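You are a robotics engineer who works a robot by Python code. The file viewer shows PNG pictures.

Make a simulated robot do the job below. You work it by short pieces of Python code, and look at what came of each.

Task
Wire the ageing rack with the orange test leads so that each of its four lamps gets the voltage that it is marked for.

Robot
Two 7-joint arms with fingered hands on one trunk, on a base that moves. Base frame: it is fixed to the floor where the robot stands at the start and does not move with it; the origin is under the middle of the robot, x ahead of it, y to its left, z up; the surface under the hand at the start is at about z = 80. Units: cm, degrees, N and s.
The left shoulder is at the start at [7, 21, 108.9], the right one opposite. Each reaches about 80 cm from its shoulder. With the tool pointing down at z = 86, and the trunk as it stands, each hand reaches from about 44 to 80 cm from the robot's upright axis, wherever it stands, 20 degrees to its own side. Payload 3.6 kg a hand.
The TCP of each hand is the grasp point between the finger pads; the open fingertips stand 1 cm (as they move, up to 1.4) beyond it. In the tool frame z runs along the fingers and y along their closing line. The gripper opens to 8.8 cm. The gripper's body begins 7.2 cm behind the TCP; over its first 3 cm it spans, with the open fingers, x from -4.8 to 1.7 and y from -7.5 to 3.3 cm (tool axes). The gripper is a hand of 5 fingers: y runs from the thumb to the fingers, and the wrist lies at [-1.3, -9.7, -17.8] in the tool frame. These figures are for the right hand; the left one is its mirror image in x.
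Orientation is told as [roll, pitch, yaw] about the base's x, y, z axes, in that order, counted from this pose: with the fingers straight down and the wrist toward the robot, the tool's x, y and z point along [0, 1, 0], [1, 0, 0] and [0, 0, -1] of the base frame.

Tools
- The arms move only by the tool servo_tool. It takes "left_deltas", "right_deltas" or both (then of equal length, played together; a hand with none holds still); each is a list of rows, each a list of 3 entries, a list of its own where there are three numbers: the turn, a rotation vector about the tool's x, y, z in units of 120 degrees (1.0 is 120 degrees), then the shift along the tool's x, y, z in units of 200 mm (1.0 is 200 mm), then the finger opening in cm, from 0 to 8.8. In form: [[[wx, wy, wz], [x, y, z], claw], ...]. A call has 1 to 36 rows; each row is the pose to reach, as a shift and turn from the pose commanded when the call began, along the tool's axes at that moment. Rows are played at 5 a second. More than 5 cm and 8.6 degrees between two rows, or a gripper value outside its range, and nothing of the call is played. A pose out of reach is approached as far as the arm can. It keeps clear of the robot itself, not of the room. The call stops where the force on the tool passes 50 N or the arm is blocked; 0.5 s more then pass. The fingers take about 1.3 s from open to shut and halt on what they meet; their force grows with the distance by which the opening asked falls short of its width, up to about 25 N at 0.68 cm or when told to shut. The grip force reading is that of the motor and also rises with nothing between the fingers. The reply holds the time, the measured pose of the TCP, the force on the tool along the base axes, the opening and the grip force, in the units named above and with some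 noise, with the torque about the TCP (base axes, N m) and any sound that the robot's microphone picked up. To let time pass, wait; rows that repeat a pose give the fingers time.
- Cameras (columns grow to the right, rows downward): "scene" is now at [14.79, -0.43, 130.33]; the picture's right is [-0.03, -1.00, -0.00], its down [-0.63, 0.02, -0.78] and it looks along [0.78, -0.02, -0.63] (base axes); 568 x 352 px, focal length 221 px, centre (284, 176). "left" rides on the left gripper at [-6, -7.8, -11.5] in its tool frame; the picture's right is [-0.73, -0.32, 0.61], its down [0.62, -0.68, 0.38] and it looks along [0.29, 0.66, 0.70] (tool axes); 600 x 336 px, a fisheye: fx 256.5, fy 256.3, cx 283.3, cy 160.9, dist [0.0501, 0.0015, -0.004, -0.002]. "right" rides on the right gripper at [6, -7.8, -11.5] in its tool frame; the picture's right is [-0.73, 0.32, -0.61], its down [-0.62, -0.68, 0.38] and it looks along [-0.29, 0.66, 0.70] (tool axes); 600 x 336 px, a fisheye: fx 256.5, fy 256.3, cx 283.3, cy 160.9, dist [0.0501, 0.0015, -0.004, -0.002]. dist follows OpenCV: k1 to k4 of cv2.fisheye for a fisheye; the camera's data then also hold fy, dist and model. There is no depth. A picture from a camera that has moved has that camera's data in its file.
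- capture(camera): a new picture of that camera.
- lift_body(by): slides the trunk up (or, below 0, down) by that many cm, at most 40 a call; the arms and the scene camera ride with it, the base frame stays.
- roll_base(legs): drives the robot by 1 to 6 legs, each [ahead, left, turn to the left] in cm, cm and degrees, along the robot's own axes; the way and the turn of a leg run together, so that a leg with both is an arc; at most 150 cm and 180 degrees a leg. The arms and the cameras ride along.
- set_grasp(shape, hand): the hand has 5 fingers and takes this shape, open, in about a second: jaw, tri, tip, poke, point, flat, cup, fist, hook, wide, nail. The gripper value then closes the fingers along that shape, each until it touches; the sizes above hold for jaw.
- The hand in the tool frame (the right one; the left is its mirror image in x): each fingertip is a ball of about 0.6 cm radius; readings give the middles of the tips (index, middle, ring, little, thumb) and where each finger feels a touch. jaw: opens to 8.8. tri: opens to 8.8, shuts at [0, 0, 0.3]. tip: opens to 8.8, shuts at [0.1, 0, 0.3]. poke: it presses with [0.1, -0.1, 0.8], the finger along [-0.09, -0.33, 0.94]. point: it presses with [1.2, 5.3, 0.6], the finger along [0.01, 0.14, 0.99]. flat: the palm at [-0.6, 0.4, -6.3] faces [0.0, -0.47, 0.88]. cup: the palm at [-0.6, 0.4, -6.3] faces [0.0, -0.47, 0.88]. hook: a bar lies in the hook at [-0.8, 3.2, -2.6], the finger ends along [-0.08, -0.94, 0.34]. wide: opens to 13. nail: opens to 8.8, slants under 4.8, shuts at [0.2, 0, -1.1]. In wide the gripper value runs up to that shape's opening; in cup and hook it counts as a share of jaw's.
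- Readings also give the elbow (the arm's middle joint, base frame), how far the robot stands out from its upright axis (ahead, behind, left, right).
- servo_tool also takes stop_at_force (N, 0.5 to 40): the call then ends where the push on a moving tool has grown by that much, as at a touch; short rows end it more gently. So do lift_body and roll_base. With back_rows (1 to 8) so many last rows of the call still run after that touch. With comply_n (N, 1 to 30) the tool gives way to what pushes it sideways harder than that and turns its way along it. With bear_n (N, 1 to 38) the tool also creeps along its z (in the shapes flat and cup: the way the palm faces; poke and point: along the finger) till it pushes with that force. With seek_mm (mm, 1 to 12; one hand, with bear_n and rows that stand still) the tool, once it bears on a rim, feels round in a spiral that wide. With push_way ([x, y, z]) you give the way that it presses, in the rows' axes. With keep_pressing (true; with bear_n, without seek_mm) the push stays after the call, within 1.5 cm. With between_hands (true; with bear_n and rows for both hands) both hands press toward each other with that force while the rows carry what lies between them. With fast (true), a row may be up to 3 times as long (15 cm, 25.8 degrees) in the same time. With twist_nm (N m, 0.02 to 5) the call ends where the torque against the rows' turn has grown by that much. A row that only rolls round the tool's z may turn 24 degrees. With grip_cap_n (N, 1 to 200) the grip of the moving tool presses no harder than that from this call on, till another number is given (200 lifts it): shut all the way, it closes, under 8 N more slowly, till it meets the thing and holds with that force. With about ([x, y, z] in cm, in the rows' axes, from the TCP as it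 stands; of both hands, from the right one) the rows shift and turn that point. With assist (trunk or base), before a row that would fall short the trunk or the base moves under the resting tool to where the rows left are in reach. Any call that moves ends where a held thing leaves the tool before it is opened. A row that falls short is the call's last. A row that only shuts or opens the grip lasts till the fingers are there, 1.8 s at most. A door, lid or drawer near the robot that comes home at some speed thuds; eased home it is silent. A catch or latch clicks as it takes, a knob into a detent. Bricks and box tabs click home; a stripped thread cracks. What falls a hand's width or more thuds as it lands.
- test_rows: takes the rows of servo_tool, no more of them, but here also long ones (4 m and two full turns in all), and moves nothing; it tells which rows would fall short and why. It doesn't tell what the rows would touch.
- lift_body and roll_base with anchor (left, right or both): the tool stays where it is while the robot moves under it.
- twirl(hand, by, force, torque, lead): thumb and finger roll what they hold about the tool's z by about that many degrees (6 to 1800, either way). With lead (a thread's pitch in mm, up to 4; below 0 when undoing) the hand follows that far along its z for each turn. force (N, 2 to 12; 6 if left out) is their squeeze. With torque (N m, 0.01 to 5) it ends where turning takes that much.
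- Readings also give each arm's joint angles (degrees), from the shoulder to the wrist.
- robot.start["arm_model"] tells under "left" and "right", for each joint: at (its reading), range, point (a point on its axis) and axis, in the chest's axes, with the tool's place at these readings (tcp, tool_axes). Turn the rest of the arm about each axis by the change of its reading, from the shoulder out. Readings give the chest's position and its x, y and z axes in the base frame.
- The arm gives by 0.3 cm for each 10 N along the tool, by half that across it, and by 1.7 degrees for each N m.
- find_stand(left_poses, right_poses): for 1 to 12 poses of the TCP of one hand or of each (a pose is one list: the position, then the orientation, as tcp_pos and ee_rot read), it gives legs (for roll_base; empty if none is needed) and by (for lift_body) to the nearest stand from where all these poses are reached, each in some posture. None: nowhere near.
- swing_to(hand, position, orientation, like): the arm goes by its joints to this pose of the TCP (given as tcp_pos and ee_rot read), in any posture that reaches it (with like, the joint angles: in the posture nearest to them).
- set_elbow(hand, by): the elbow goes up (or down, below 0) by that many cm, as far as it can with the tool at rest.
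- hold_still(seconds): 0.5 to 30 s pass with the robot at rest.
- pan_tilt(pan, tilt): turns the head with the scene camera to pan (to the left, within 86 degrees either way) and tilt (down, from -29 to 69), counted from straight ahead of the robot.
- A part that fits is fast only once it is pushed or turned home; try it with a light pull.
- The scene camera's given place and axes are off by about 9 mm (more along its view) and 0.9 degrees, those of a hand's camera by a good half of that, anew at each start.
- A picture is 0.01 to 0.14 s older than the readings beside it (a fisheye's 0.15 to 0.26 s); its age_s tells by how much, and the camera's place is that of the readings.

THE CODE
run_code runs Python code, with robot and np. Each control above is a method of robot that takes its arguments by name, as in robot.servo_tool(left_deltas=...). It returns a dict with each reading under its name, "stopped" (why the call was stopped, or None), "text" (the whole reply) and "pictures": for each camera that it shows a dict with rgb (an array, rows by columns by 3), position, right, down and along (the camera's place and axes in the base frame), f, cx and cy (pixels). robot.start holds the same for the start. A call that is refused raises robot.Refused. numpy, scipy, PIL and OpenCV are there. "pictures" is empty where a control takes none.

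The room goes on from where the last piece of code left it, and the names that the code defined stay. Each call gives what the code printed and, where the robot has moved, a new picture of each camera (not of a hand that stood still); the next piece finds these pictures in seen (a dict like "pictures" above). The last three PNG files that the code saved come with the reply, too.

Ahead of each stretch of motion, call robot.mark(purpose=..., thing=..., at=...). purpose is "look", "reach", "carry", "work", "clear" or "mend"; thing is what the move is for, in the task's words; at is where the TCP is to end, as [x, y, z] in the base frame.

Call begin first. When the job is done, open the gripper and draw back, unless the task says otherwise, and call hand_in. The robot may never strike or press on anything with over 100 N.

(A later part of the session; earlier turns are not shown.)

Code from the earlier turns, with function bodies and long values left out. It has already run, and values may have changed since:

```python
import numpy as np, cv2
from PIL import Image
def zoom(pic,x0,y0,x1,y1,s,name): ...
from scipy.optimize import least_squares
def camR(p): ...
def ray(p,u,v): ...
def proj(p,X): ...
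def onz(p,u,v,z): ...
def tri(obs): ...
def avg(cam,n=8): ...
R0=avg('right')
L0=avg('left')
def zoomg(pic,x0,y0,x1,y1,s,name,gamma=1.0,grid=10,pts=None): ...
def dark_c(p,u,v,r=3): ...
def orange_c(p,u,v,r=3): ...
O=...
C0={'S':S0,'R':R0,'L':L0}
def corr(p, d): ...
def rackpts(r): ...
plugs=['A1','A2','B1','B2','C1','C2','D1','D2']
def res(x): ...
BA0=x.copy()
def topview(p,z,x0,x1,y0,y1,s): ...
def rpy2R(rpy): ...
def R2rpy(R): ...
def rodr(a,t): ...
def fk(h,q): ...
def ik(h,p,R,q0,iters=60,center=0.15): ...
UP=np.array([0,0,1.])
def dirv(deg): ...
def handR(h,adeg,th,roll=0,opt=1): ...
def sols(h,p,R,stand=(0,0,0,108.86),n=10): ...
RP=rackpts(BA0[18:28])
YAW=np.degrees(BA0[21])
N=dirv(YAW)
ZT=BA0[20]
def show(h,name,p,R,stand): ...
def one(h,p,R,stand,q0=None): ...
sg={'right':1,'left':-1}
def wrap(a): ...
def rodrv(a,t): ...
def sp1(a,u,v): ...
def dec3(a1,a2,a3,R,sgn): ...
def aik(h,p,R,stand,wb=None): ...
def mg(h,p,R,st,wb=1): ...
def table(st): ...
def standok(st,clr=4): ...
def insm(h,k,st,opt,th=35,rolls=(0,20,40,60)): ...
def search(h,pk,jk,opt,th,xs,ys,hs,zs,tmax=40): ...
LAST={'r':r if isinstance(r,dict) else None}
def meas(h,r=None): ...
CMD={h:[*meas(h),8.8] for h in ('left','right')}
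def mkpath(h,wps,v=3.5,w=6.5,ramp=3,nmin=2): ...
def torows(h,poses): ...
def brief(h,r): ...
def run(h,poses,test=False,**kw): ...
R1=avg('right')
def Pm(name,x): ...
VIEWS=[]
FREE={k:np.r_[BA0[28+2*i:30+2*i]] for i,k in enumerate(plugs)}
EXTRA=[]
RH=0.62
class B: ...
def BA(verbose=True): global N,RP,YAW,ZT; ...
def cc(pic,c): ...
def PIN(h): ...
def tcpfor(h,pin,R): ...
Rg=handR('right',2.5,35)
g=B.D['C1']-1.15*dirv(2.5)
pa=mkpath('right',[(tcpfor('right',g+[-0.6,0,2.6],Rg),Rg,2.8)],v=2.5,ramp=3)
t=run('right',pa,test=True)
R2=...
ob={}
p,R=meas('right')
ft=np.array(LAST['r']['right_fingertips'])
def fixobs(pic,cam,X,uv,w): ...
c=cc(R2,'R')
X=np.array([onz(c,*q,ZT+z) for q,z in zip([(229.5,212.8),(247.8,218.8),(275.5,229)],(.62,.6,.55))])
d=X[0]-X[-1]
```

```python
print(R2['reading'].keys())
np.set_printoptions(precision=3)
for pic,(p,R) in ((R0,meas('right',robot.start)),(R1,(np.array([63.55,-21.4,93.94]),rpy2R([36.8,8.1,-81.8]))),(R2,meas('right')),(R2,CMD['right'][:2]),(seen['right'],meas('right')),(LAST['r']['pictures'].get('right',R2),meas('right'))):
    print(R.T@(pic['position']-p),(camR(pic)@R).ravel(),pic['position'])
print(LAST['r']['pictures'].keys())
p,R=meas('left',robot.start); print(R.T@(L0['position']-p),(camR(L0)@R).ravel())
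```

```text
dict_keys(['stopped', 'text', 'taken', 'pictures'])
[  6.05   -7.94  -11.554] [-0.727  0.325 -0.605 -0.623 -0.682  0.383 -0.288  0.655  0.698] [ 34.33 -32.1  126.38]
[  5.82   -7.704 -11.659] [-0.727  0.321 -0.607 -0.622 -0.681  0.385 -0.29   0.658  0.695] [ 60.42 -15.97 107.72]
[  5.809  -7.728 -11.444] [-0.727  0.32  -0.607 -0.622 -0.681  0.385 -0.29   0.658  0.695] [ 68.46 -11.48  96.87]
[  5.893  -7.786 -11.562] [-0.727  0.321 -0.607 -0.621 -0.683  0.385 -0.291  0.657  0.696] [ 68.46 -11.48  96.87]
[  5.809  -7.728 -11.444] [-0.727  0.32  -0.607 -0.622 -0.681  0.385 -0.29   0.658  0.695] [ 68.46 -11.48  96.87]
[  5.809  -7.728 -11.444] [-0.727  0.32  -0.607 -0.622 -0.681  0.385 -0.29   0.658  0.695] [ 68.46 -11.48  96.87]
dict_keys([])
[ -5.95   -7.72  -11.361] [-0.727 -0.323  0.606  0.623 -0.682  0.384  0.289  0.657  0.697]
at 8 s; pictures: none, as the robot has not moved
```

```python
def orth(M): U,_,Vt=np.linalg.svd(M); return U@Vt
MR={'right':orth(np.array([[-0.727,0.3215,-0.6065],[-0.622,-0.6815,0.3845],[-0.2895,0.657,0.696]]))}
MR['left']=MR['right']*np.array([[1,-1,-1],[-1,1,1],[-1,1,1]])
MP={'right':np.array([6,-7.8,-11.5]),'left':np.array([-6,-7.8,-11.5])}
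def repose(pic,h,p,R):
    q=dict(pic); q['given']=pic.get('given',pic['position']); q['position']=p+R@MP[h]; q['right'],q['down'],q['along']=MR[h]@R.T; q['tcp']=(p,R); return q
VA=[dict(v) for v in VIEWS]; EA=list(EXTRA)
EXTRA.clear(); print('given, no tips'); BA()
R0r=repose(R0,'right',np.array([42.30,-38.155,114.85]),rpy2R([0.05,-0.05,0])); L0r=repose(L0,'left',np.array([46.78,7.08,121.83]),rpy2R([.2,0,0]))
R1r=repose(R1,'right',np.array([63.55,-21.4,93.94]),rpy2R([36.8,8.1,-81.8])); R2r=repose(R2,'right',*meas('right'))
for i,q in ((1,R0r),(2,L0r),(3,R1r),(4,R2r)): VIEWS[i]['pic']=q
print('readings, no tips'); BA()
p,R=meas('right')
fixobs(R2r,'R',p+R@ft[0],(288,184.3),1.0); fixobs(R2r,'R',p+R@ft[4],(265.5,237.5),1.2)
print('readings, tips'); BA(); print(B.D['C1'],B.D['C2'],B.D['S48'])
```

```text
given, no tips
cost 22.1 182
S [-0.204  0.569  0.588] [ 0.278 -0.015  0.105] sd [0.287 0.314 0.306] [0.251 0.224 0.168]
R [0.082 0.057 0.109] [-0.588 -0.208  0.456] sd [0.147 0.134 0.227] [0.103 0.137 0.175]
L [-0.364  0.163 -0.304] [-0.145 -0.233  0.202] sd [0.242 0.193 0.266] [0.203 0.204 0.164]
rack [73.789 -9.55  80.349  0.229 61.534 14.782 14.977 10.256  6.386  3.038] 13.14 sd [0.161 0.127 0.241 0.003 0.219 0.097 0.05  0.061 0.028 0.069]
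(2, 'L', {'L36': [-0.0, -0.0], 'L12': [0.0, -0.1], 'L48': [-0.0, 0.0], 'L24': [0.0, -0.1], 'TL': [0.2, 0.1], 'BL': [0.1, -0.0], 'BR': [-0.2, 0.2], 'A1': [-0.2, 0.1], 'A2': [-0.1, 0.0], 'B1': [-0.0, 0.2], 'B2': [-0.0, 0.2], 'C1': [0.2, 0.1], 'C2': [-0.1, 0.1], 'D1': [0.1, -0.1]}) [-0.007  0.003 -0.002]
(3, 'R', {'L48': [0.2, -0.1], 'L24': [-0.1, 0.2], 'S48': [-0.2, -0.1], 'S36': [-0.0, -0.2], 'S24': [-0.1, -0.1], 'TR': [0.1, -0.2], 'BR': [-0.4, 0.8], 'C1': [-0.1, 0.1], 'C2': [-0.3, -0.0]}) [-0.025 -0.023  0.065]
(4, 'R', {'L48': [-0.1, -0.1], 'L24': [0.2, -0.2], 'S48': [0.1, -0.1], 'S36': [0.1, 0.8], 'C1': [-0.1, -0.2], 'C2': [0.3, -0.4], 'D1': [-0.4, -0.0], 'D2': [-0.3, 0.2]}) [ 0.023  0.012 -0.07 ]
readings, no tips
cost 18.7 182
S [-0.171  0.294  0.709] [ 0.374 -0.071  0.036] sd [0.286 0.296 0.305] [0.243 0.223 0.167]
R [ 0.11  -0.119 -0.079] [-0.507 -0.241  0.375] sd [0.146 0.133 0.227] [0.102 0.135 0.173]
L [-0.445  0.042 -0.175] [-0.143 -0.306  0.151] sd [0.253 0.187 0.262] [0.201 0.21  0.161]
rack [73.912 -9.483 80.78   0.232 61.318 14.715 14.921 10.216  6.36   3.025] 13.27 sd [0.159 0.127 0.24  0.003 0.216 0.097 0.05  0.06  0.027 0.068]
(2, 'L', {'L36': [-0.0, -0.1], 'L12': [0.0, -0.1], 'L48': [-0.1, 0.0], 'L24': [-0.0, -0.1], 'TL': [0.2, 0.1], 'BL': [0.1, 0.0], 'BR': [-0.2, 0.3], 'A1': [-0.2, 0.2], 'A2': [-0.1, 0.0], 'B1': [-0.0, 0.2], 'B2': [0.0, 0.2], 'C1': [0.2, 0.1], 'C2': [-0.0, 0.1], 'D1': [0.2, -0.1]}) [-0.008  0.001 -0.001]
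(3, 'R', {'L48': [0.2, -0.2], 'L24': [-0.0, 0.1], 'S48': [-0.2, -0.1], 'S36': [-0.0, -0.1], 'S24': [-0.1, 0.0], 'TR': [0.2, -0.3], 'BR': [-0.3, 0.8], 'C1': [0.0, 0.2], 'C2': [-0.2, -0.0]}) [-0.003 -0.045  0.034]
(4, 'R', {'L48': [-0.1, -0.0], 'L24': [0.2, -0.0], 'S48': [0.0, -0.1], 'S36': [0.0, 0.6], 'C1': [-0.1, -0.2], 'C2': [0.2, -0.4], 'D1': [-0.3, 0.1], 'D2': [-0.2, 0.3]}) [ 0.009  0.03  -0.044]
readings, tips
cost 19.7 186
S [-0.121  0.363  0.623] [ 0.33  -0.118 -0.041] sd [0.273 0.291 0.252] [0.242 0.218 0.151]
R [ 0.209 -0.044 -0.059] [-0.487 -0.339  0.277] sd [0.058 0.067 0.189] [0.093 0.106 0.138]
L [-0.394  0.1   -0.231] [-0.226 -0.294  0.086] sd [0.233 0.176 0.221] [0.192 0.208 0.146]
rack [73.813 -9.468 80.714  0.234 61.357 14.727 14.931 10.222  6.364  3.023] 13.38 sd [0.082 0.097 0.177 0.003 0.17  0.092 0.039 0.057 0.024 0.068]
(2, 'L', {'L36': [-0.0, -0.0], 'L12': [0.1, -0.1], 'L48': [-0.0, 0.0], 'L24': [-0.0, -0.1], 'TL': [0.2, 0.1], 'BL': [0.1, 0.0], 'BR': [-0.2, 0.3], 'A1': [-0.2, 0.2], 'A2': [-0.1, 0.0], 'B1': [-0.0, 0.2], 'B2': [-0.0, 0.3], 'C1': [0.2, 0.1], 'C2': [-0.1, 0.1], 'D1': [0.1, -0.1]}) [-0.007  0.002 -0.002]
(3, 'R', {'L48': [0.2, -0.3], 'L24': [0.0, 0.1], 'S48': [-0.1, -0.1], 'S36': [-0.0, -0.1], 'S24': [-0.1, 0.0], 'TR': [0.2, -0.3], 'BR': [-0.3, 0.8], 'C1': [0.0, 0.2], 'C2': [-0.2, -0.0]}) [-0.    -0.055  0.039]
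(4, 'R', {'L48': [-0.1, -0.0], 'L24': [0.2, 0.0], 'S48': [0.1, -0.0], 'S36': [0.0, 0.5], 'C1': [-0.1, -0.2], 'C2': [0.2, -0.4], 'D1': [-0.3, 0.1], 'D2': [-0.2, 0.3]}) [ 0.004  0.027 -0.046]
[ 72.763 -18.969  81.334] [ 72.656 -26.039  81.334] [ 76.022 -18.755  83.737]
at 8 s; pictures: none, as the robot has not moved
```

```python
np.set_printoptions(precision=2)
g=np.array([72.76,-19.05,ZT+0.6])-1.15*dirv(3)
Rg=handR('right',3,35)
tp=tcpfor('right',g,Rg)
poses=[(tp+[-0.35,0,1.7],Rg,2.8),(tp+[-0.1,0,1.0],Rg,2.8),(tp+[0,0,0.6],Rg,2.8)]+[(tp+[0,0,z],Rg,2.8) for z in np.arange(0.45,-0.75,-0.1)]
r=run('right',poses,stop_at_force=2.0); print(r['right_fingertips'])
p,R=meas('right'); print([p+R@np.array(f) for f in r['right_fingertips']])
R3=avg('right',4); zoomg(R3,160,120,340,290,6,'a.png',0.6,10)
```

```text
t 11.2 stopped: None
Traceback (most recent call last):
  File "code18", line 7, in <module>
    r=run('right',poses,stop_at_force=2.0); print(r['right_fingertips'])
  File "code9", line 43, in run
    brief(h,r); p,R=meas(h)
    ~~~~~^^^^^
  File "code9", line 32, in brief
    print('  ',{k[len(h)+1:]:(np.round(r[k],2).tolist() if not isinstance(r[k],(str,dict)) else r[k]) for k in keys if 'fingertips' not in k})
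                              ~~~~~~~~^^^^^^^^
ValueError: setting an array element with a sequence. The requested array has an inhomogeneous shape after 1 dimensions. The detected shape was (5,) + inhomogeneous part.
at 11 s; pictures: scene, right
```

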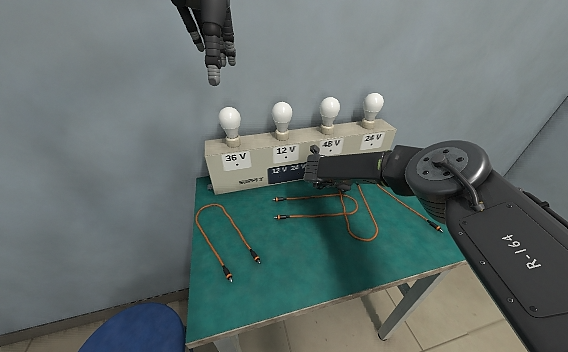

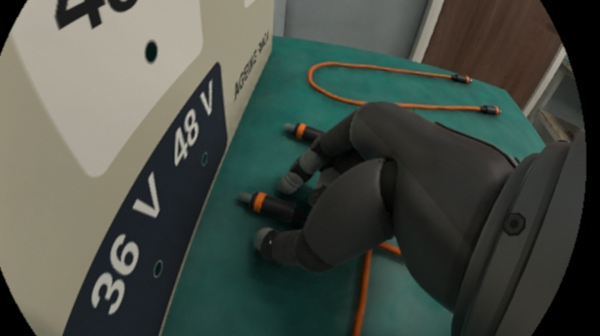

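```python
def brief(h,r):
    skip=('trunk travel','robot x','stands out','head pan','chest axes',('left' if h=='right' else 'right'))
    print('stopped:',r['stopped'],'|',' | '.join(l.replace(h+'_','') for l in r['text'].split('\n') if not l.startswith(skip)))
r=LAST['r']; brief('right',r); print(CMD['right'][0])
p,R=meas('right'); print([p+R@np.array(f) for f in r['right_fingertips']])
R3=avg('right',4); zoomg(R3,160,120,340,290,6,'a.png',0.6,10); print(R.T@(R3['position']-p))
```

```text
stopped: None | time: 11.2 | tcp_pos: [71.47, -19.1, 80.94] | ee_rot: [35.0, 0.1, -87.0] | force: [0.1, 1.1, 1.9] | moment: [0.02, -0.02, 0.03] | gripper_width: 2.91 | grasp_force: 0.0 | shape: tip | fingertips: [[-0.05, 1.96, 0.28], [-0.73, -0.32, -4.03], [-2.11, -0.57, -4.55], [-3.12, -0.64, -5.29], [0.14, -2.08, 0.27]] | touch: [[-0.34, 2.04, 0.85], -, -, -, [-0.44, -2.21, 0.84]] | joint angles: [93.8, 9.8, -130.9, 57.4, -116.1, 69.4, -17.4] | elbow: [37.71, -24.02, 108.34] | right joints allow a turn about the tool's z of: [40.0, -60.0] | chest position: [0.27, -0.04, 108.45]
[ 71.4  -19.12  80.88]
[array([ 71.69, -21.05,  80.68]), array([ 68.55, -18.94,  83.82]), array([ 67.11, -18.76,  83.46]), array([ 65.85, -18.76,  83.48]), array([ 71.63, -17.01,  80.8 ])]
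[  5.97  -7.8  -11.57]
at 11 s; pictures: a.png
```

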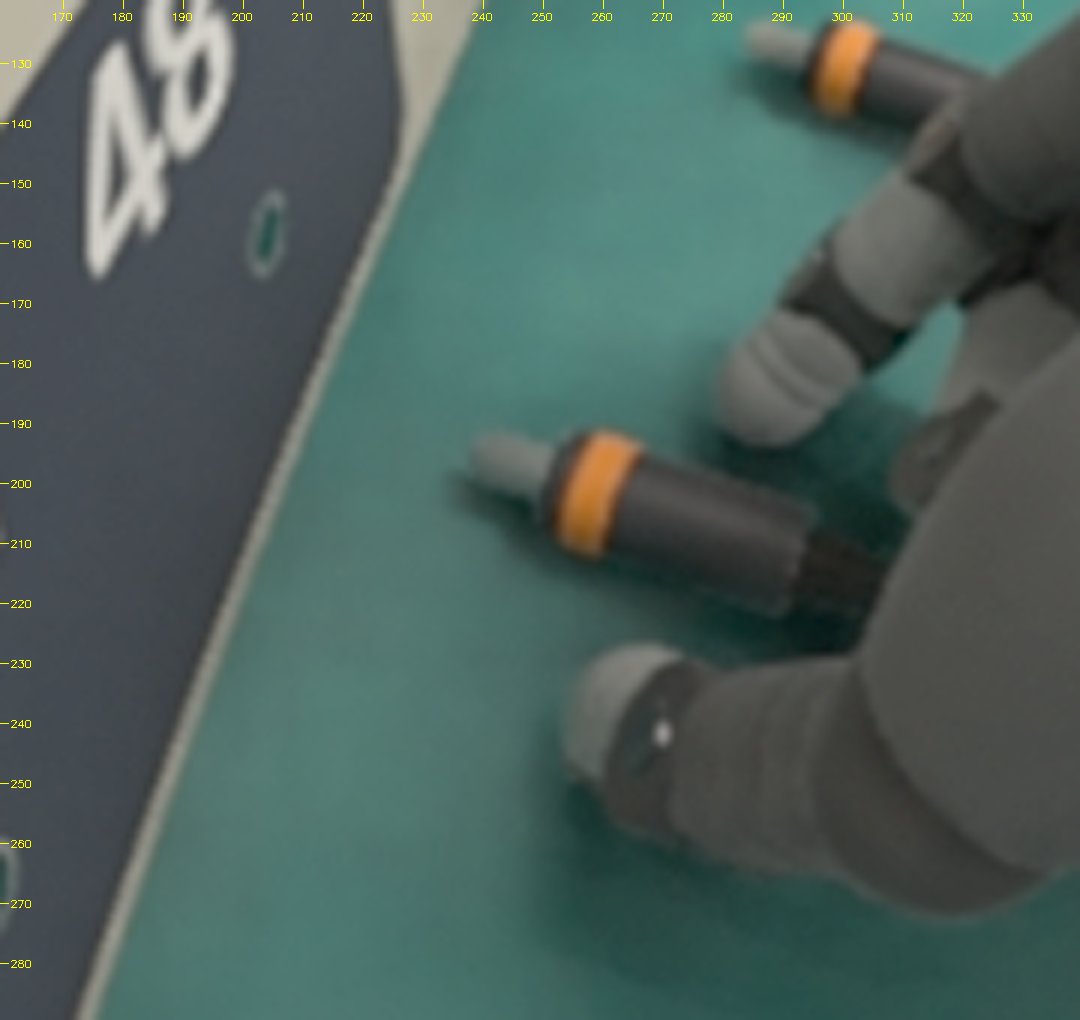

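```python
def blend(pic,h,p,R):
    q=repose(pic,h,p,R); q['position']=0.5*(q['position']+q['given']); return q
p,R=meas('right'); R3r=repose(R3,'right',p,R)
c=cc(R3r,'R'); print({k:proj(c,B.D[k]).round(1).tolist() for k in ['L48','S48','S36','C1','C2','D1','D2']})
ob={'L48':(*dark_c(R3,151,51,14),0.4),'S48':(204,158.4,.4),'S36':(*dark_c(R3,158,268,5),.7),'C1':(259,201.8,.5),'C2':(300.3,131,.5),'D1':(*orange_c(R3,497,111,4),.8),'D2':(*orange_c(R3,467,80,4),.8)}
print(ob)
VIEWS.append(dict(pic=R3r,cam='R',obs=ob))
EXTRA.append(lambda D,x:[(x[20]-80.03)/0.04])
BA(); print(B.D['C1'],B.D['C2'],B.D['S48'])
zoomg(R3,100,0,260,336,4,'a.png',0.6,10,[proj(cc(R3r,'R'),B.D[k]) for k in B.D])
```

```text
{'L48': [149.1, 44.3], 'S48': [203.3, 154.8], 'S36': [155.1, 265.4], 'C1': [258.8, 198.0], 'C2': [300.4, 127.1], 'D1': [496.7, 108.3], 'D2': [467.1, 77.4]}
{'L48': (np.float64(150.78271126961843), np.float64(51.527960652205294), 0.4), 'S48': (204, 158.4, 0.4), 'S36': (np.float64(157.71810887009326), np.float64(268.32877900672304), 0.7), 'C1': (259, 201.8, 0.5), 'C2': (300.3, 131, 0.5), 'D1': (np.float64(496.79624664879356), np.float64(110.08156633357706), 0.8), 'D2': (np.float64(467.2236305048335), np.float64(77.76348012889366), 0.8)}
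cost 34.9 207
S [0.02 0.67 0.85] [ 0.23 -0.15 -0.11] sd [0.26 0.3  0.22] [0.25 0.22 0.15]
R [0.18 0.06 0.4 ] [-0.57 -0.42  0.13] sd [0.06 0.05 0.09] [0.09 0.1  0.13]
L [-0.1   0.15  0.08] [-0.33 -0.22  0.05] sd [0.18 0.18 0.19] [0.2  0.19 0.14]
rack [73.9  -9.59 80.06  0.24 61.51 14.82 14.97 10.3   6.38  3.07] 13.49 sd [0.07 0.08 0.04 0.   0.16 0.09 0.04 0.05 0.02 0.06]
(3, 'R', {'L48': [0.2, -0.2], 'L24': [0.0, 0.1], 'S48': [-0.2, -0.0], 'S36': [0.0, -0.2], 'S24': [-0.0, -0.1], 'TR': [0.2, -0.3], 'BR': [-0.3, 1.0], 'C1': [0.0, 0.3], 'C2': [-0.2, 0.2]}) [ 0.03 -0.04  0.1 ]
(4, 'R', {'L48': [-0.1, 0.1], 'L24': [0.4, -0.1], 'S48': [0.1, -0.1], 'S36': [0.1, 0.2], 'C1': [-0.3, -0.0], 'C2': [0.1, -0.1], 'D1': [-0.4, 0.2], 'D2': [-0.4, 0.2]}) [-0.01  0.15 -0.01]
(5, 'R', {'L48': [-0.3, -0.1], 'S48': [0.2, 0.1], 'S36': [-0.5, 0.3], 'C1': [0.2, -0.3], 'C2': [0.2, -0.6], 'D1': [-0.5, 0.2], 'D2': [-0.5, 1.2]}) [-0.04 -0.05 -0.05]
[ 72.87 -19.11  80.68] [ 72.77 -26.2   80.68] [ 76.13 -18.89  83.14]
at 11 s; pictures: a.png
```

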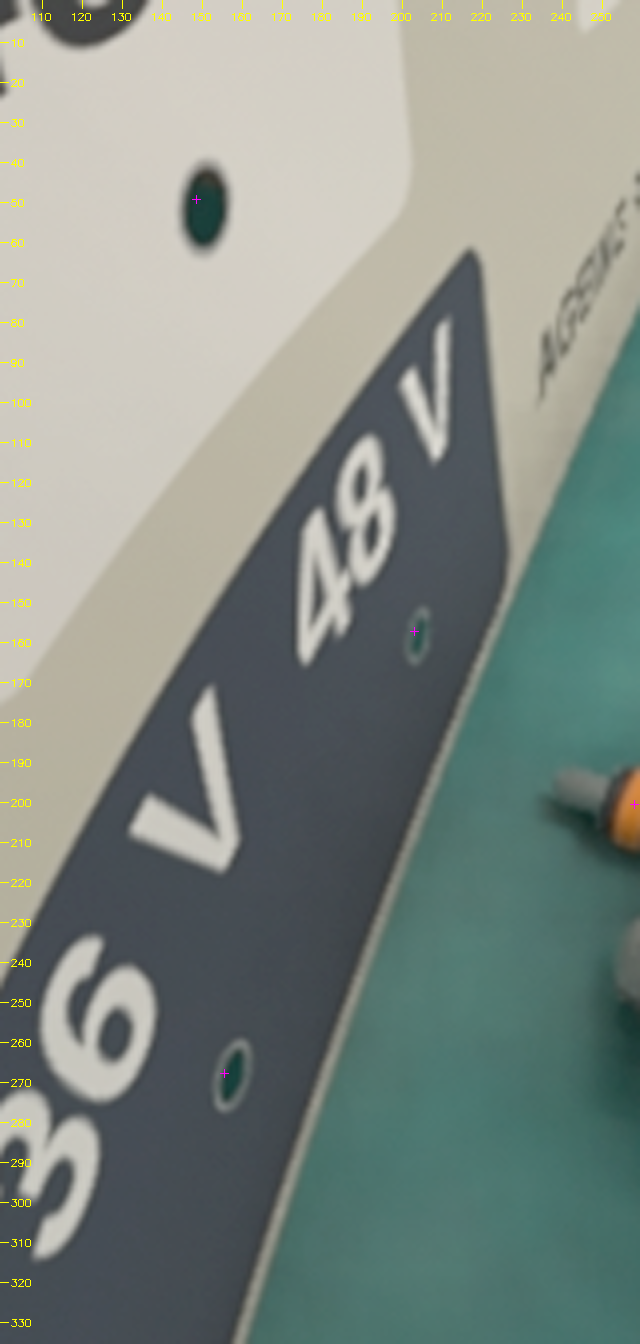

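```python
p0,Rg,_=CMD['right']; p1=p0+[0.03,-0.03,0.07]
r=run('right',[(p1,Rg,2.0),(p1,Rg,1.4),(p1,Rg,0.0),(p1,Rg,0.0)])
R4=avg('right',4); zoomg(R4,180,130,340,280,7,'a.png',0.6,10)
```

```text
stopped: None | time: 13.2 | tcp_pos: [71.46, -19.12, 80.98] | ee_rot: [35.0, 0.1, -87.0] | force: [-0.6, 0.4, 3.3] | mean force: [-0.15, 0.35, 3.28] | moment: [0.03, 0.04, -0.02] | gripper_width: 1.31 | grasp_force: 10.3 | shape: tip | fingertips: [[0.11, 0.88, 0.17], [-0.7, -0.23, -4.41], [-2.07, -0.52, -4.97], [-3.09, -0.56, -5.47], [0.1, -1.04, 0.09]] | touch: [[0.05, 0.45, 0.28], -, -, -, [-0.04, -0.57, 0.31]] | joint angles: [93.5, 10.2, -129.8, 57.4, -116.9, 69.8, -17.7] | elbow: [37.55, -24.25, 108.56] | right joints allow a turn about the tool's z of: [40.0, -60.0] | chest position: [0.23, -0.03, 108.44]
   err to last row [0.03 0.03 0.03] [0.1  0.01 0.  ]
at 13 s; pictures: scene, right, a.png
```

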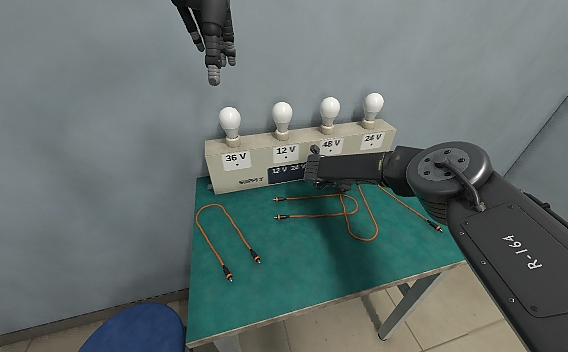

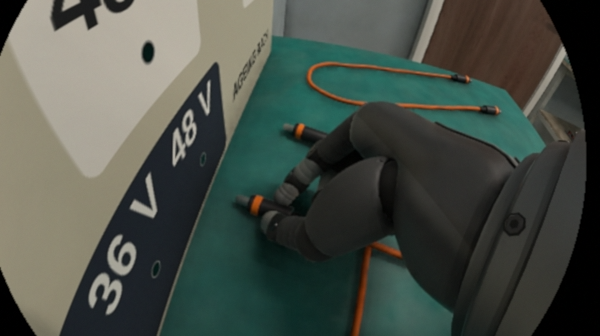

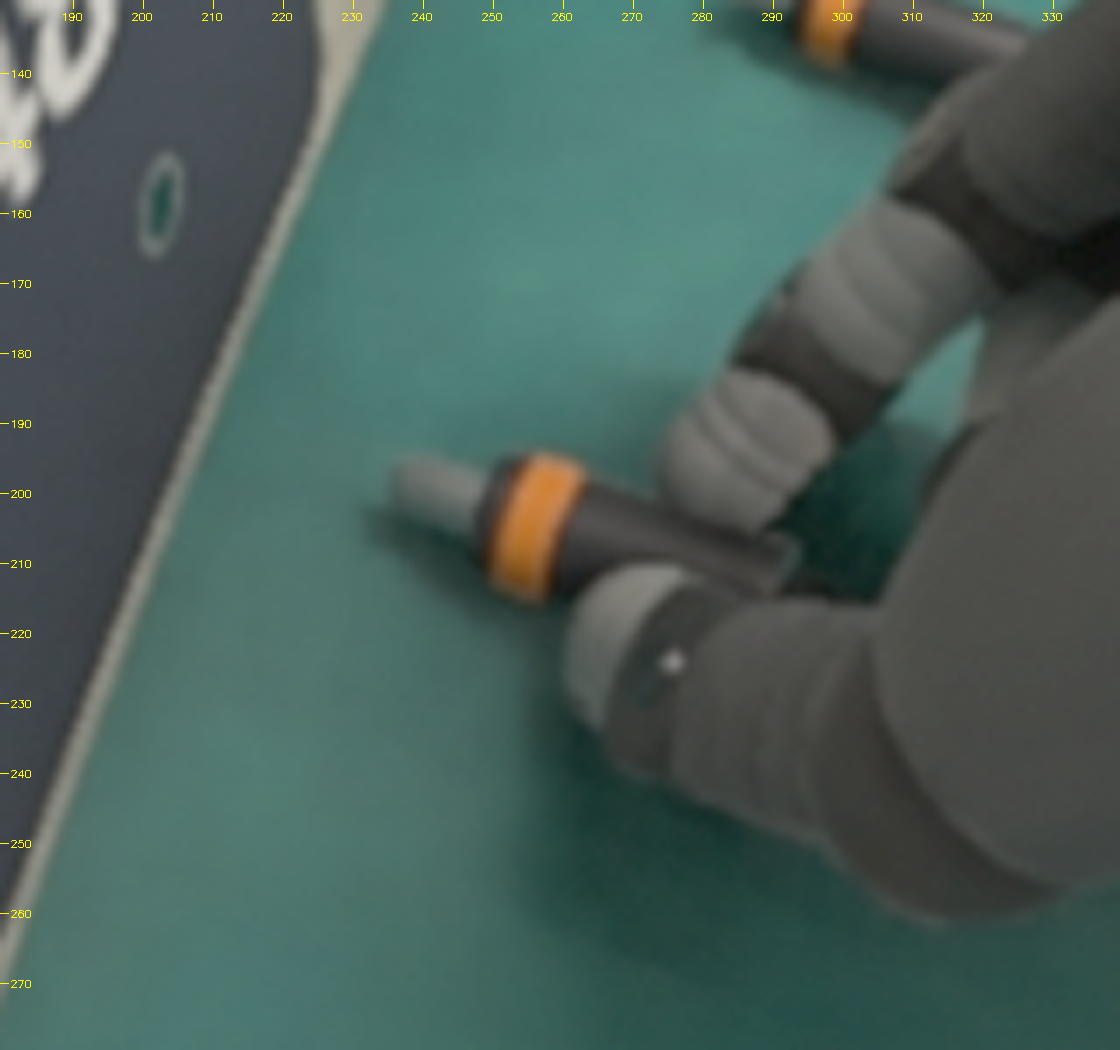

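```python
PROF=[(1.40,0.08),(1.33,0.18),(1.2,0.235),(0.42,0.235),(0.42,0.5),(0.22,0.55),(0.22,0.63),(-0.22,0.63),(-0.22,0.5),(-2.05,0.5),(-2.05,0.33),(-3.0,0.27)]
def overlay(pic,cam,box,s,name,plug=None,pts=(),gamma=0.6,holes=()):
    x0,y0,x1,y1=box; zoomg(pic,x0,y0,x1,y1,s,name,gamma,10,pts if len(pts) else None)
    im=np.array(Image.open(name)); T=lambda uv:np.round((uv-[x0,y0]+.5)*s).astype(np.int32)
    if plug is not None:
        c,a=plug; v=c-cam['position']; e=np.cross(a,v); e/=np.linalg.norm(e)
        for sgn in (1,-1): cv2.polylines(im,[T(proj(cam,np.array([c+a*u+sgn*e*r_ for u,r_ in PROF])))],False,(0,255,255),1)
        f=np.cross(e,a); f*=-np.sign(f@v); th=np.linspace(0,np.pi,20)
        for u in (0.22,-0.22): cv2.polylines(im,[T(proj(cam,c+a*u+0.63*(np.outer(np.cos(th),e)+np.outer(np.sin(th),f))))],False,(0,255,255),1)
    for hc in holes:
        th=np.linspace(0,2*np.pi,30); t=np.cross(N,UP)
        cv2.polylines(im,[T(proj(cam,hc+0.37*(np.outer(np.cos(th),t)+np.outer(np.sin(th),UP))))],True,(255,0,255),1)
    Image.fromarray(im).save(name)
p,R=meas('right'); R4r=repose(R4,'right',p,R); c=cc(R4r,'R'); print(R.T@(R4['position']-p))
ring=onz(c,256.2,205,ZT+.62); tip=onz(c,235.2,198.3,ZT+.62); rear=onz(c,290.5,216.5,ZT+.56)
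a=tip-rear; a/=np.linalg.norm(a); print(ring,tip,rear,np.degrees(np.arctan2(a[1],a[0])),np.linalg.norm(tip-ring),np.linalg.norm(rear-ring))
print('tool',R.T@(ring-p),R.T@(tip-p),R.T@a)
overlay(R4,c,(190,140,320,260),9,'a.png',(ring,a),holes=[B.D['S48']],pts=[proj(c,p+R@np.array(f)) for f in LAST['r']['right_fingertips']])
```

```text
[  5.97  -7.8  -11.57]
[ 72.85 -18.83  80.68] [ 74.18 -18.71  80.68] [ 70.75 -18.98  80.62] 4.49896278865012 1.3382326838068022 2.109084627114178
tool [ 0.98 -0.22  1.05] [ 2.07 -0.26  1.82] [ 0.83 -0.03  0.56]
at 13 s; pictures: a.png
```

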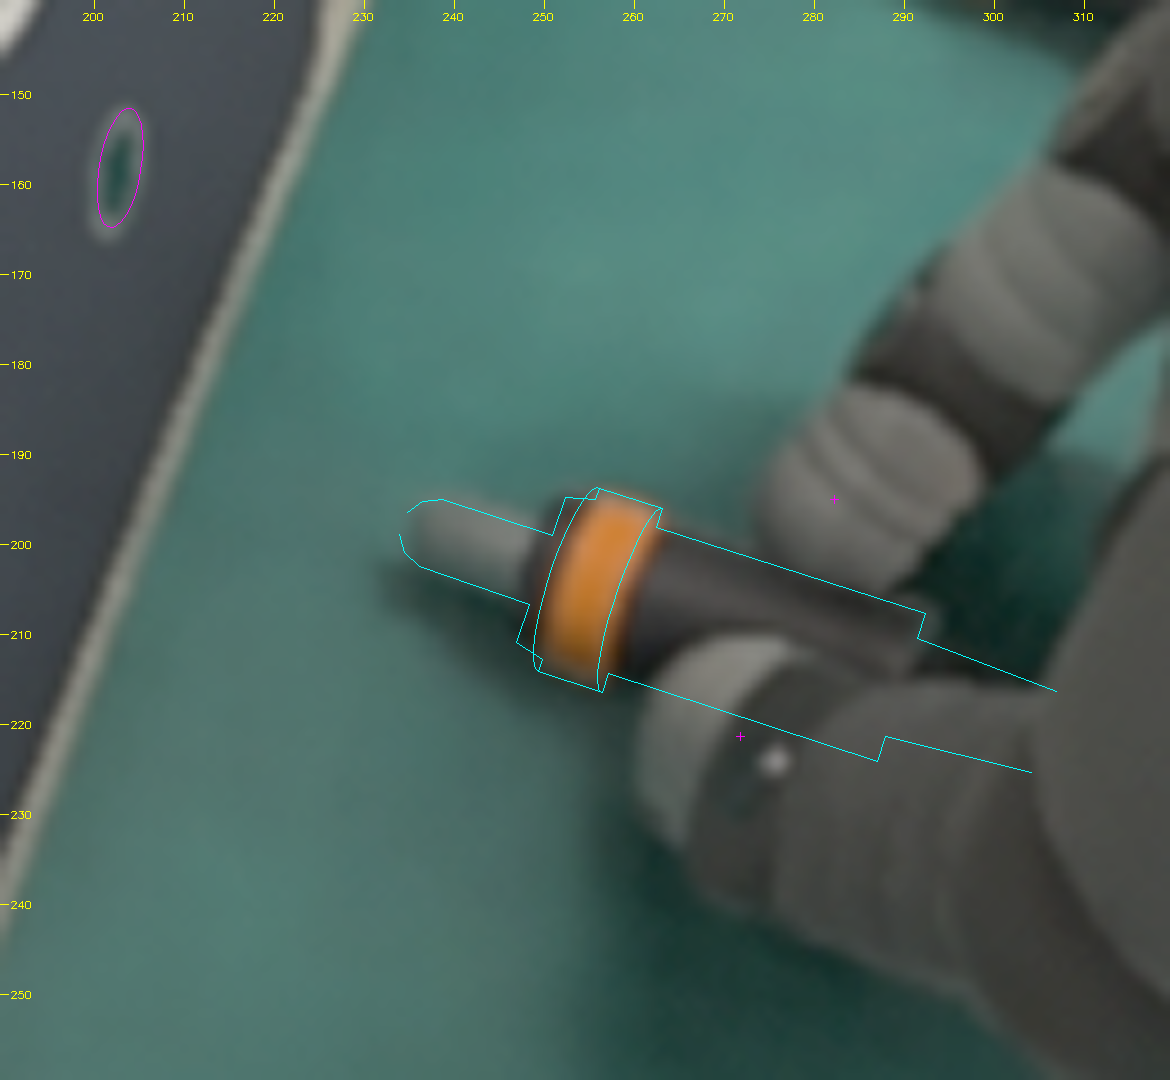

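```python
PROF=[(1.34,0.08),(1.28,0.17),(1.15,0.225),(0.42,0.225),(0.42,0.45),(0.22,0.5),(0.22,0.575),(-0.22,0.575),(-0.22,0.5),(-2.1,0.5),(-2.1,0.33),(-3.0,0.27)]
RH=0.56
def unit(v): v=np.array(v,float); return v/np.linalg.norm(v)
def align(u,v):
    c=np.cross(u,v); s=np.linalg.norm(c); return np.eye(3) if s<1e-9 else rodr(c/s,np.arctan2(s,u@v))
def inspose(h,tip_t,a_t,target,roll,axis=None):
    R=handR(h,YAW,35,roll*sg[h]); R=align(R@a_t,N if axis is None else axis)@R
    return target-R@tip_t,R
a_t=unit([0.83,-0.03,0.56]); ring_t=np.array([0.94,-0.14,1.16]); tip_t=ring_t+1.34*a_t
pI,RI=inspose('right',tip_t,a_t,B.D['S48']-0.8*N,12)
p0,Rg,_=CMD['right']
robot.mark(purpose='carry',thing='plug of the orange test lead to the 48 V supply jack',at=pI.round(1).tolist())
pa=mkpath('right',[(p0+[0,0,1.0],Rg,0),(pI,RI,0)],v=0.8,w=3,ramp=2)
t=run('right',pa,test=True)
if 'short' not in t['text']:
    r=run('right',pa+pa[-1:])
    R5=avg('right',4); p,R=meas('right'); c=cc(repose(R5,'right',p,R),'R'); print(R.T@(R5['position']-p))
    overlay(R5,c,(190,140,320,260),9,'a.png',(p+R@ring_t,R@a_t),holes=[B.D['S48']])
```

```text
8 rows: every row is in reach
right fingertips at the last pose, as now bent (base frame): [[73.0, -20.6, 83.3], [69.8, -20.9, 86.8], [68.3, -21.0, 86.6], [67.2, -21.1, 86.5], [72.6, -18.9, 83.7]]
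stopped: stopped in row 5 (right hand): the held thing left the tool; the commanded pose is now the measured one | time: 14.6 | tcp_pos: [71.69, -19.13, 82.38] | ee_rot: [34.6, 2.1, -85.6] | force: [0.4, -0.4, -0.1] | moment: [-0.02, -0.01, 0.03] | gripper_width: 0.0 | grasp_force: 14.9 | shape: tip | fingertips: [[0.13, 0.44, 0.42], [-0.79, -0.33, -3.9], [-2.1, -0.63, -4.65], [-3.15, -0.75, -5.15], [-0.04, -0.56, 0.32]] | joint angles: [95.5, 12.3, -128.6, 59.9, -116.0, 68.6, -19.7] | elbow: [37.58, -25.48, 109.75] | right joints allow a turn about the tool's z of: [40.0, -60.0] | chest position: [0.31, -0.01, 108.44] | stopped in row 5 (right hand): the held thing left the tool; the commanded pose is now the measured one
   err to last row [-1.01  0.77 -1.16] [-9.66 -2.33 -7.43]
[  5.96  -7.81 -11.59]
at 15 s; pictures: scene, right, a.png
```

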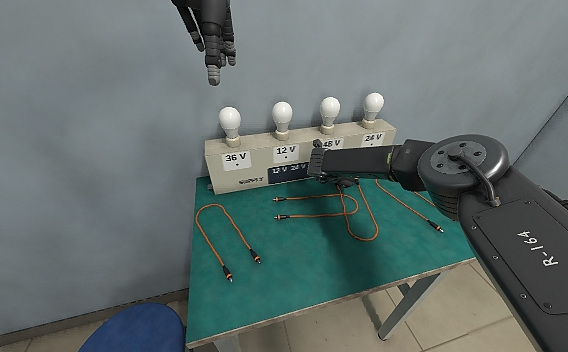

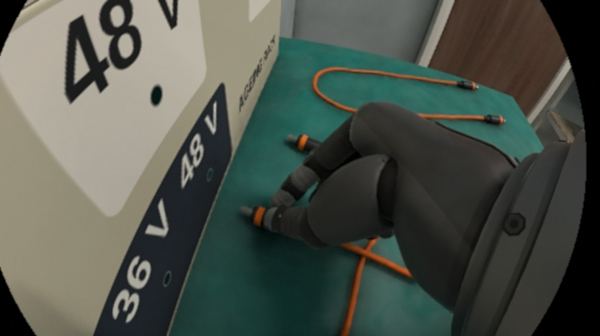

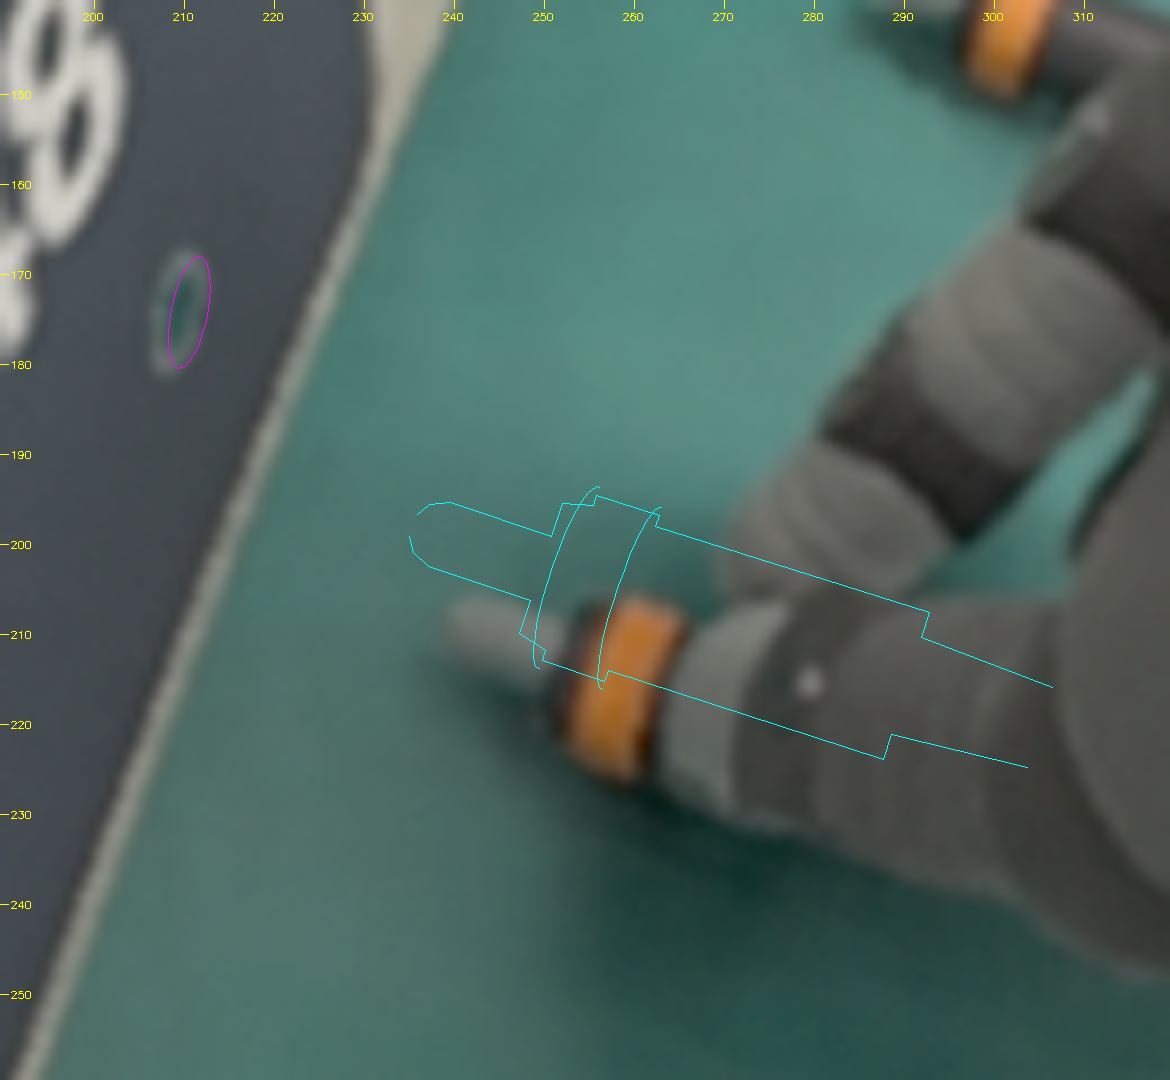

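```python
robot.mark(purpose='mend',thing='plug of the orange test lead that slipped',at=[71.9,-19.0,80.5])
r=robot.set_grasp(shape='nail',hand='right'); LAST['r']=r; brief('right',r); CMD['right'][2]=8.8
R6=avg('right',4); p,R=meas('right'); c=cc(repose(R6,'right',p,R),'R'); print(R.T@(R6['position']-p))
zoomg(R6,190,110,370,320,5,'a.png',0.6,10)
S6=avg('scene',4); zoomg(S6,290,130,400,210,10,'b.png',0.5,10)
L6=avg('left',4); zoomg(L6,390,30,560,170,7,'c.png',0.5,10)
```

```text
stopped: None | time: 15.5 | tcp_pos: [71.65, -19.14, 82.37] | ee_rot: [34.6, 2.1, -85.5] | force: [-0.9, -0.9, 0.2] | moment: [-0.03, -0.02, -0.02] | gripper_width: 8.18 | grasp_force: 0.2 | shape: nail | fingertips: [[0.04, 4.61, 0.32], [-0.66, -0.26, -3.97], [-2.1, -0.63, -4.65], [-3.05, -0.7, -5.34], [-0.01, -4.76, 0.21]] | joint angles: [95.5, 12.3, -128.6, 59.9, -116.0, 68.6, -19.6] | elbow: [37.35, -25.08, 109.5] | chest position: [0.28, -0.06, 108.44]
[  5.98  -7.81 -11.57]
at 24 s; pictures: scene, right, a.png, b.png, c.png
```

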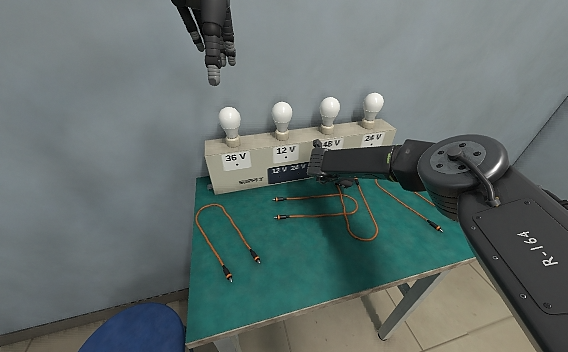

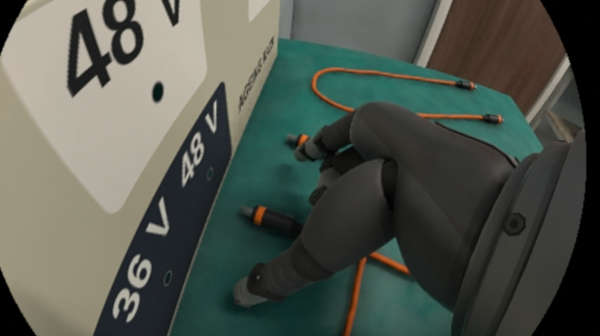

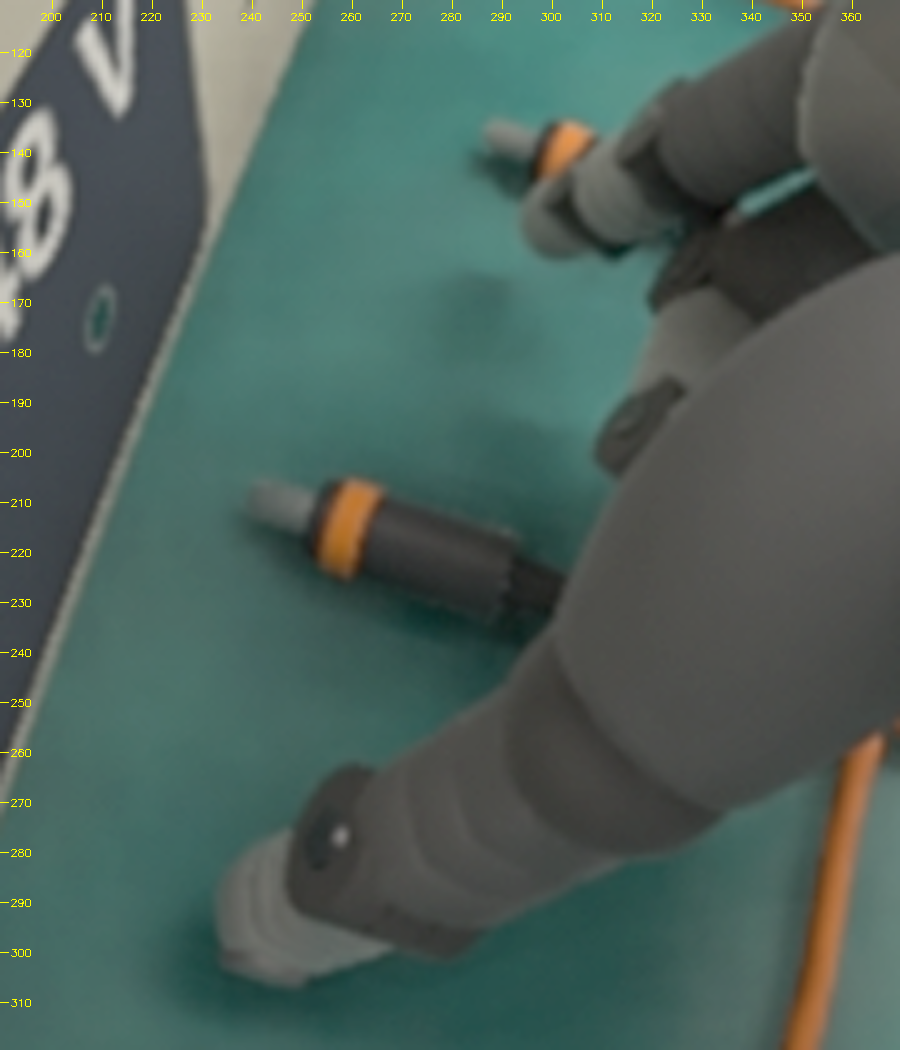

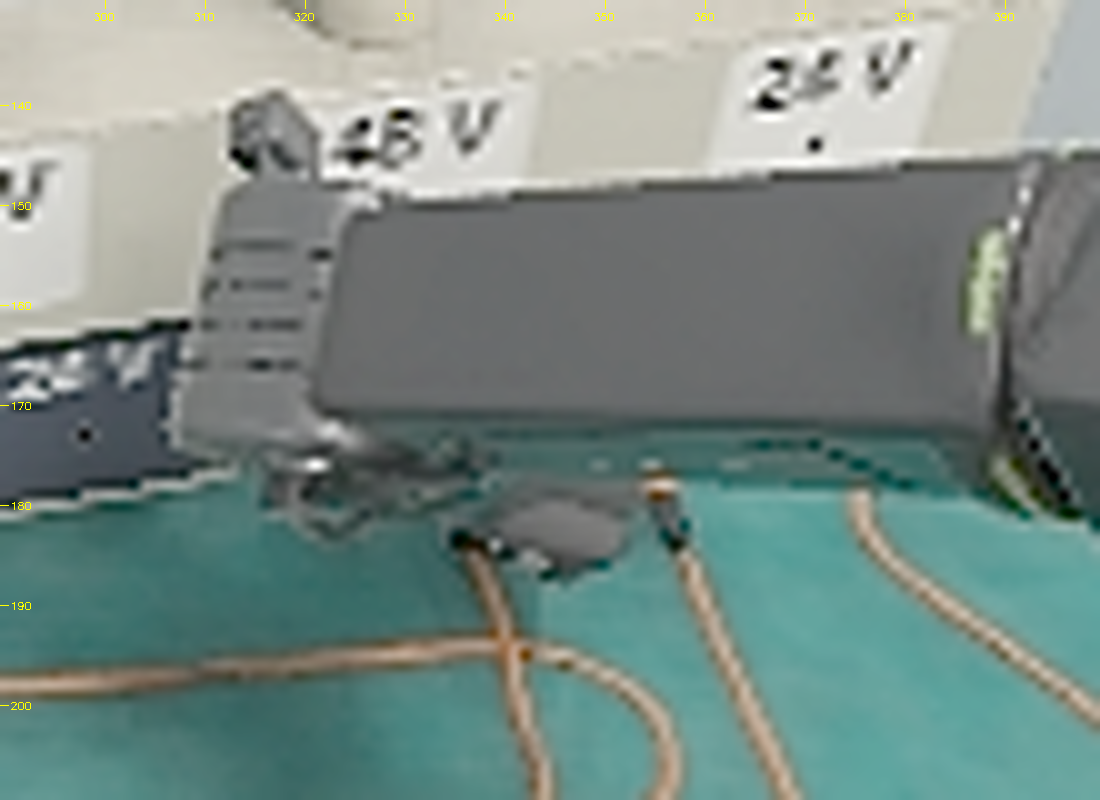

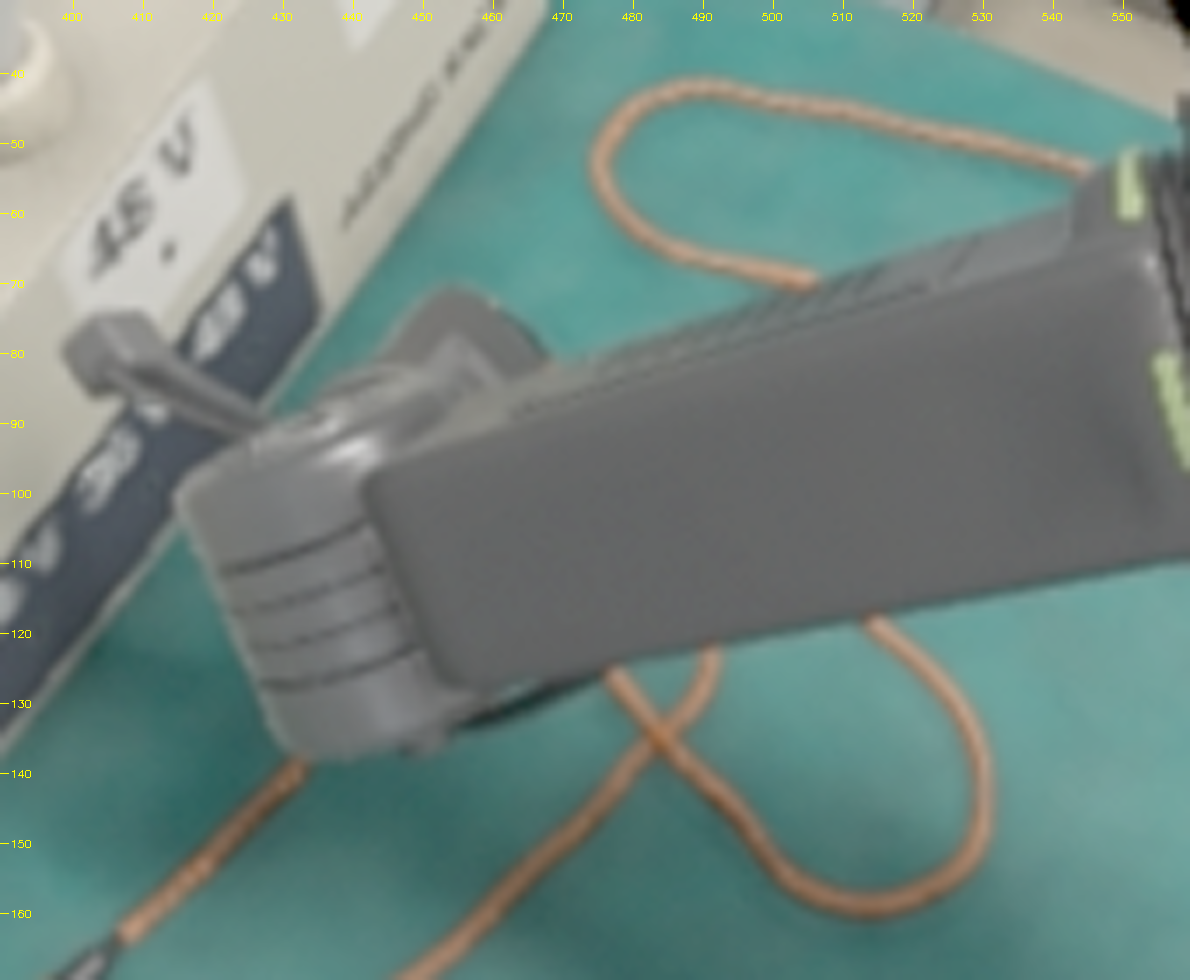

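```python
ring=onz(c,259.8,215.2,ZT+RH); tip=onz(c,239.3,208.7,ZT+RH); rear=onz(c,291,225,ZT+.52)
a=unit((tip-rear)*[1,1,0]); ad=np.degrees(np.arctan2(a[1],a[0])); print(ring,tip,rear,ad,np.linalg.norm(tip-ring),np.linalg.norm(rear-ring))
def PIN(h): return np.array([0.2*sg[h],0,-1.0])
Rg=handR('right',ad,32); g=ring-1.2*a
tp=tcpfor('right',g,Rg); print(tp)
ph=tp+[0,0,1.6]
p0,R0_,_=CMD['right']
pa=mkpath('right',[(ph,Rg,2.2)],v=0.3,w=1,ramp=1,nmin=5)
pa=[(p_,R_,c_) for (p_,R_,_),c_ in zip(pa,np.maximum(2.2,8.8-1.7*np.arange(1,len(pa)+1)))]
r=run('right',pa+pa[-1:])
R7=avg('right',2); p,R=meas('right'); c=cc(repose(R7,'right',p,R),'R'); print(R.T@(R7['position']-p))
overlay(R7,c,(220,130,360,270),8,'a.png',(ring,a),pts=[proj(c,p+R@np.array(f)) for f in r['right_fingertips']])
print([p+R@np.array(f) for f in r['right_fingertips']])
```

```text
[ 72.89 -18.96  80.62] [ 74.28 -18.79  80.62] [ 70.84 -19.21  80.58] 6.918716857802652 1.4012895101972238 2.064979800175571
[ 72.05 -19.06  79.67]
stopped: None | time: 27.3 | tcp_pos: [71.97, -19.12, 81.32] | ee_rot: [32.2, -0.2, -82.9] | force: [-0.2, -0.1, 0.5] | moment: [0.01, 0.03, 0.02] | gripper_width: 2.15 | grasp_force: 0.1 | shape: nail | fingertips: [[0.16, 1.27, -1.17], [-0.69, -0.29, -4.15], [-2.1, -0.63, -4.65], [-3.05, -0.7, -5.34], [0.15, -1.85, -1.22]] | joint angles: [93.8, 10.7, -129.2, 56.3, -115.8, 67.6, -24.6] | elbow: [37.85, -24.22, 108.56] | right joints allow a turn about the tool's z of: [30.0, -60.0] | chest position: [0.29, -0.05, 108.44]
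   err to last row [-0.08 -0.06  0.05] [-0.17 -0.22  0.18]
[  5.97  -7.67 -11.38]
[array([ 71.64, -20.44,  82.4 ]), array([ 69.16, -19.17,  84.46]), array([ 67.67, -19.01,  84.13]), array([ 66.5 , -19.09,  84.21]), array([ 71.22, -17.35,  82.43])]
at 27 s; pictures: scene, right, a.png
```

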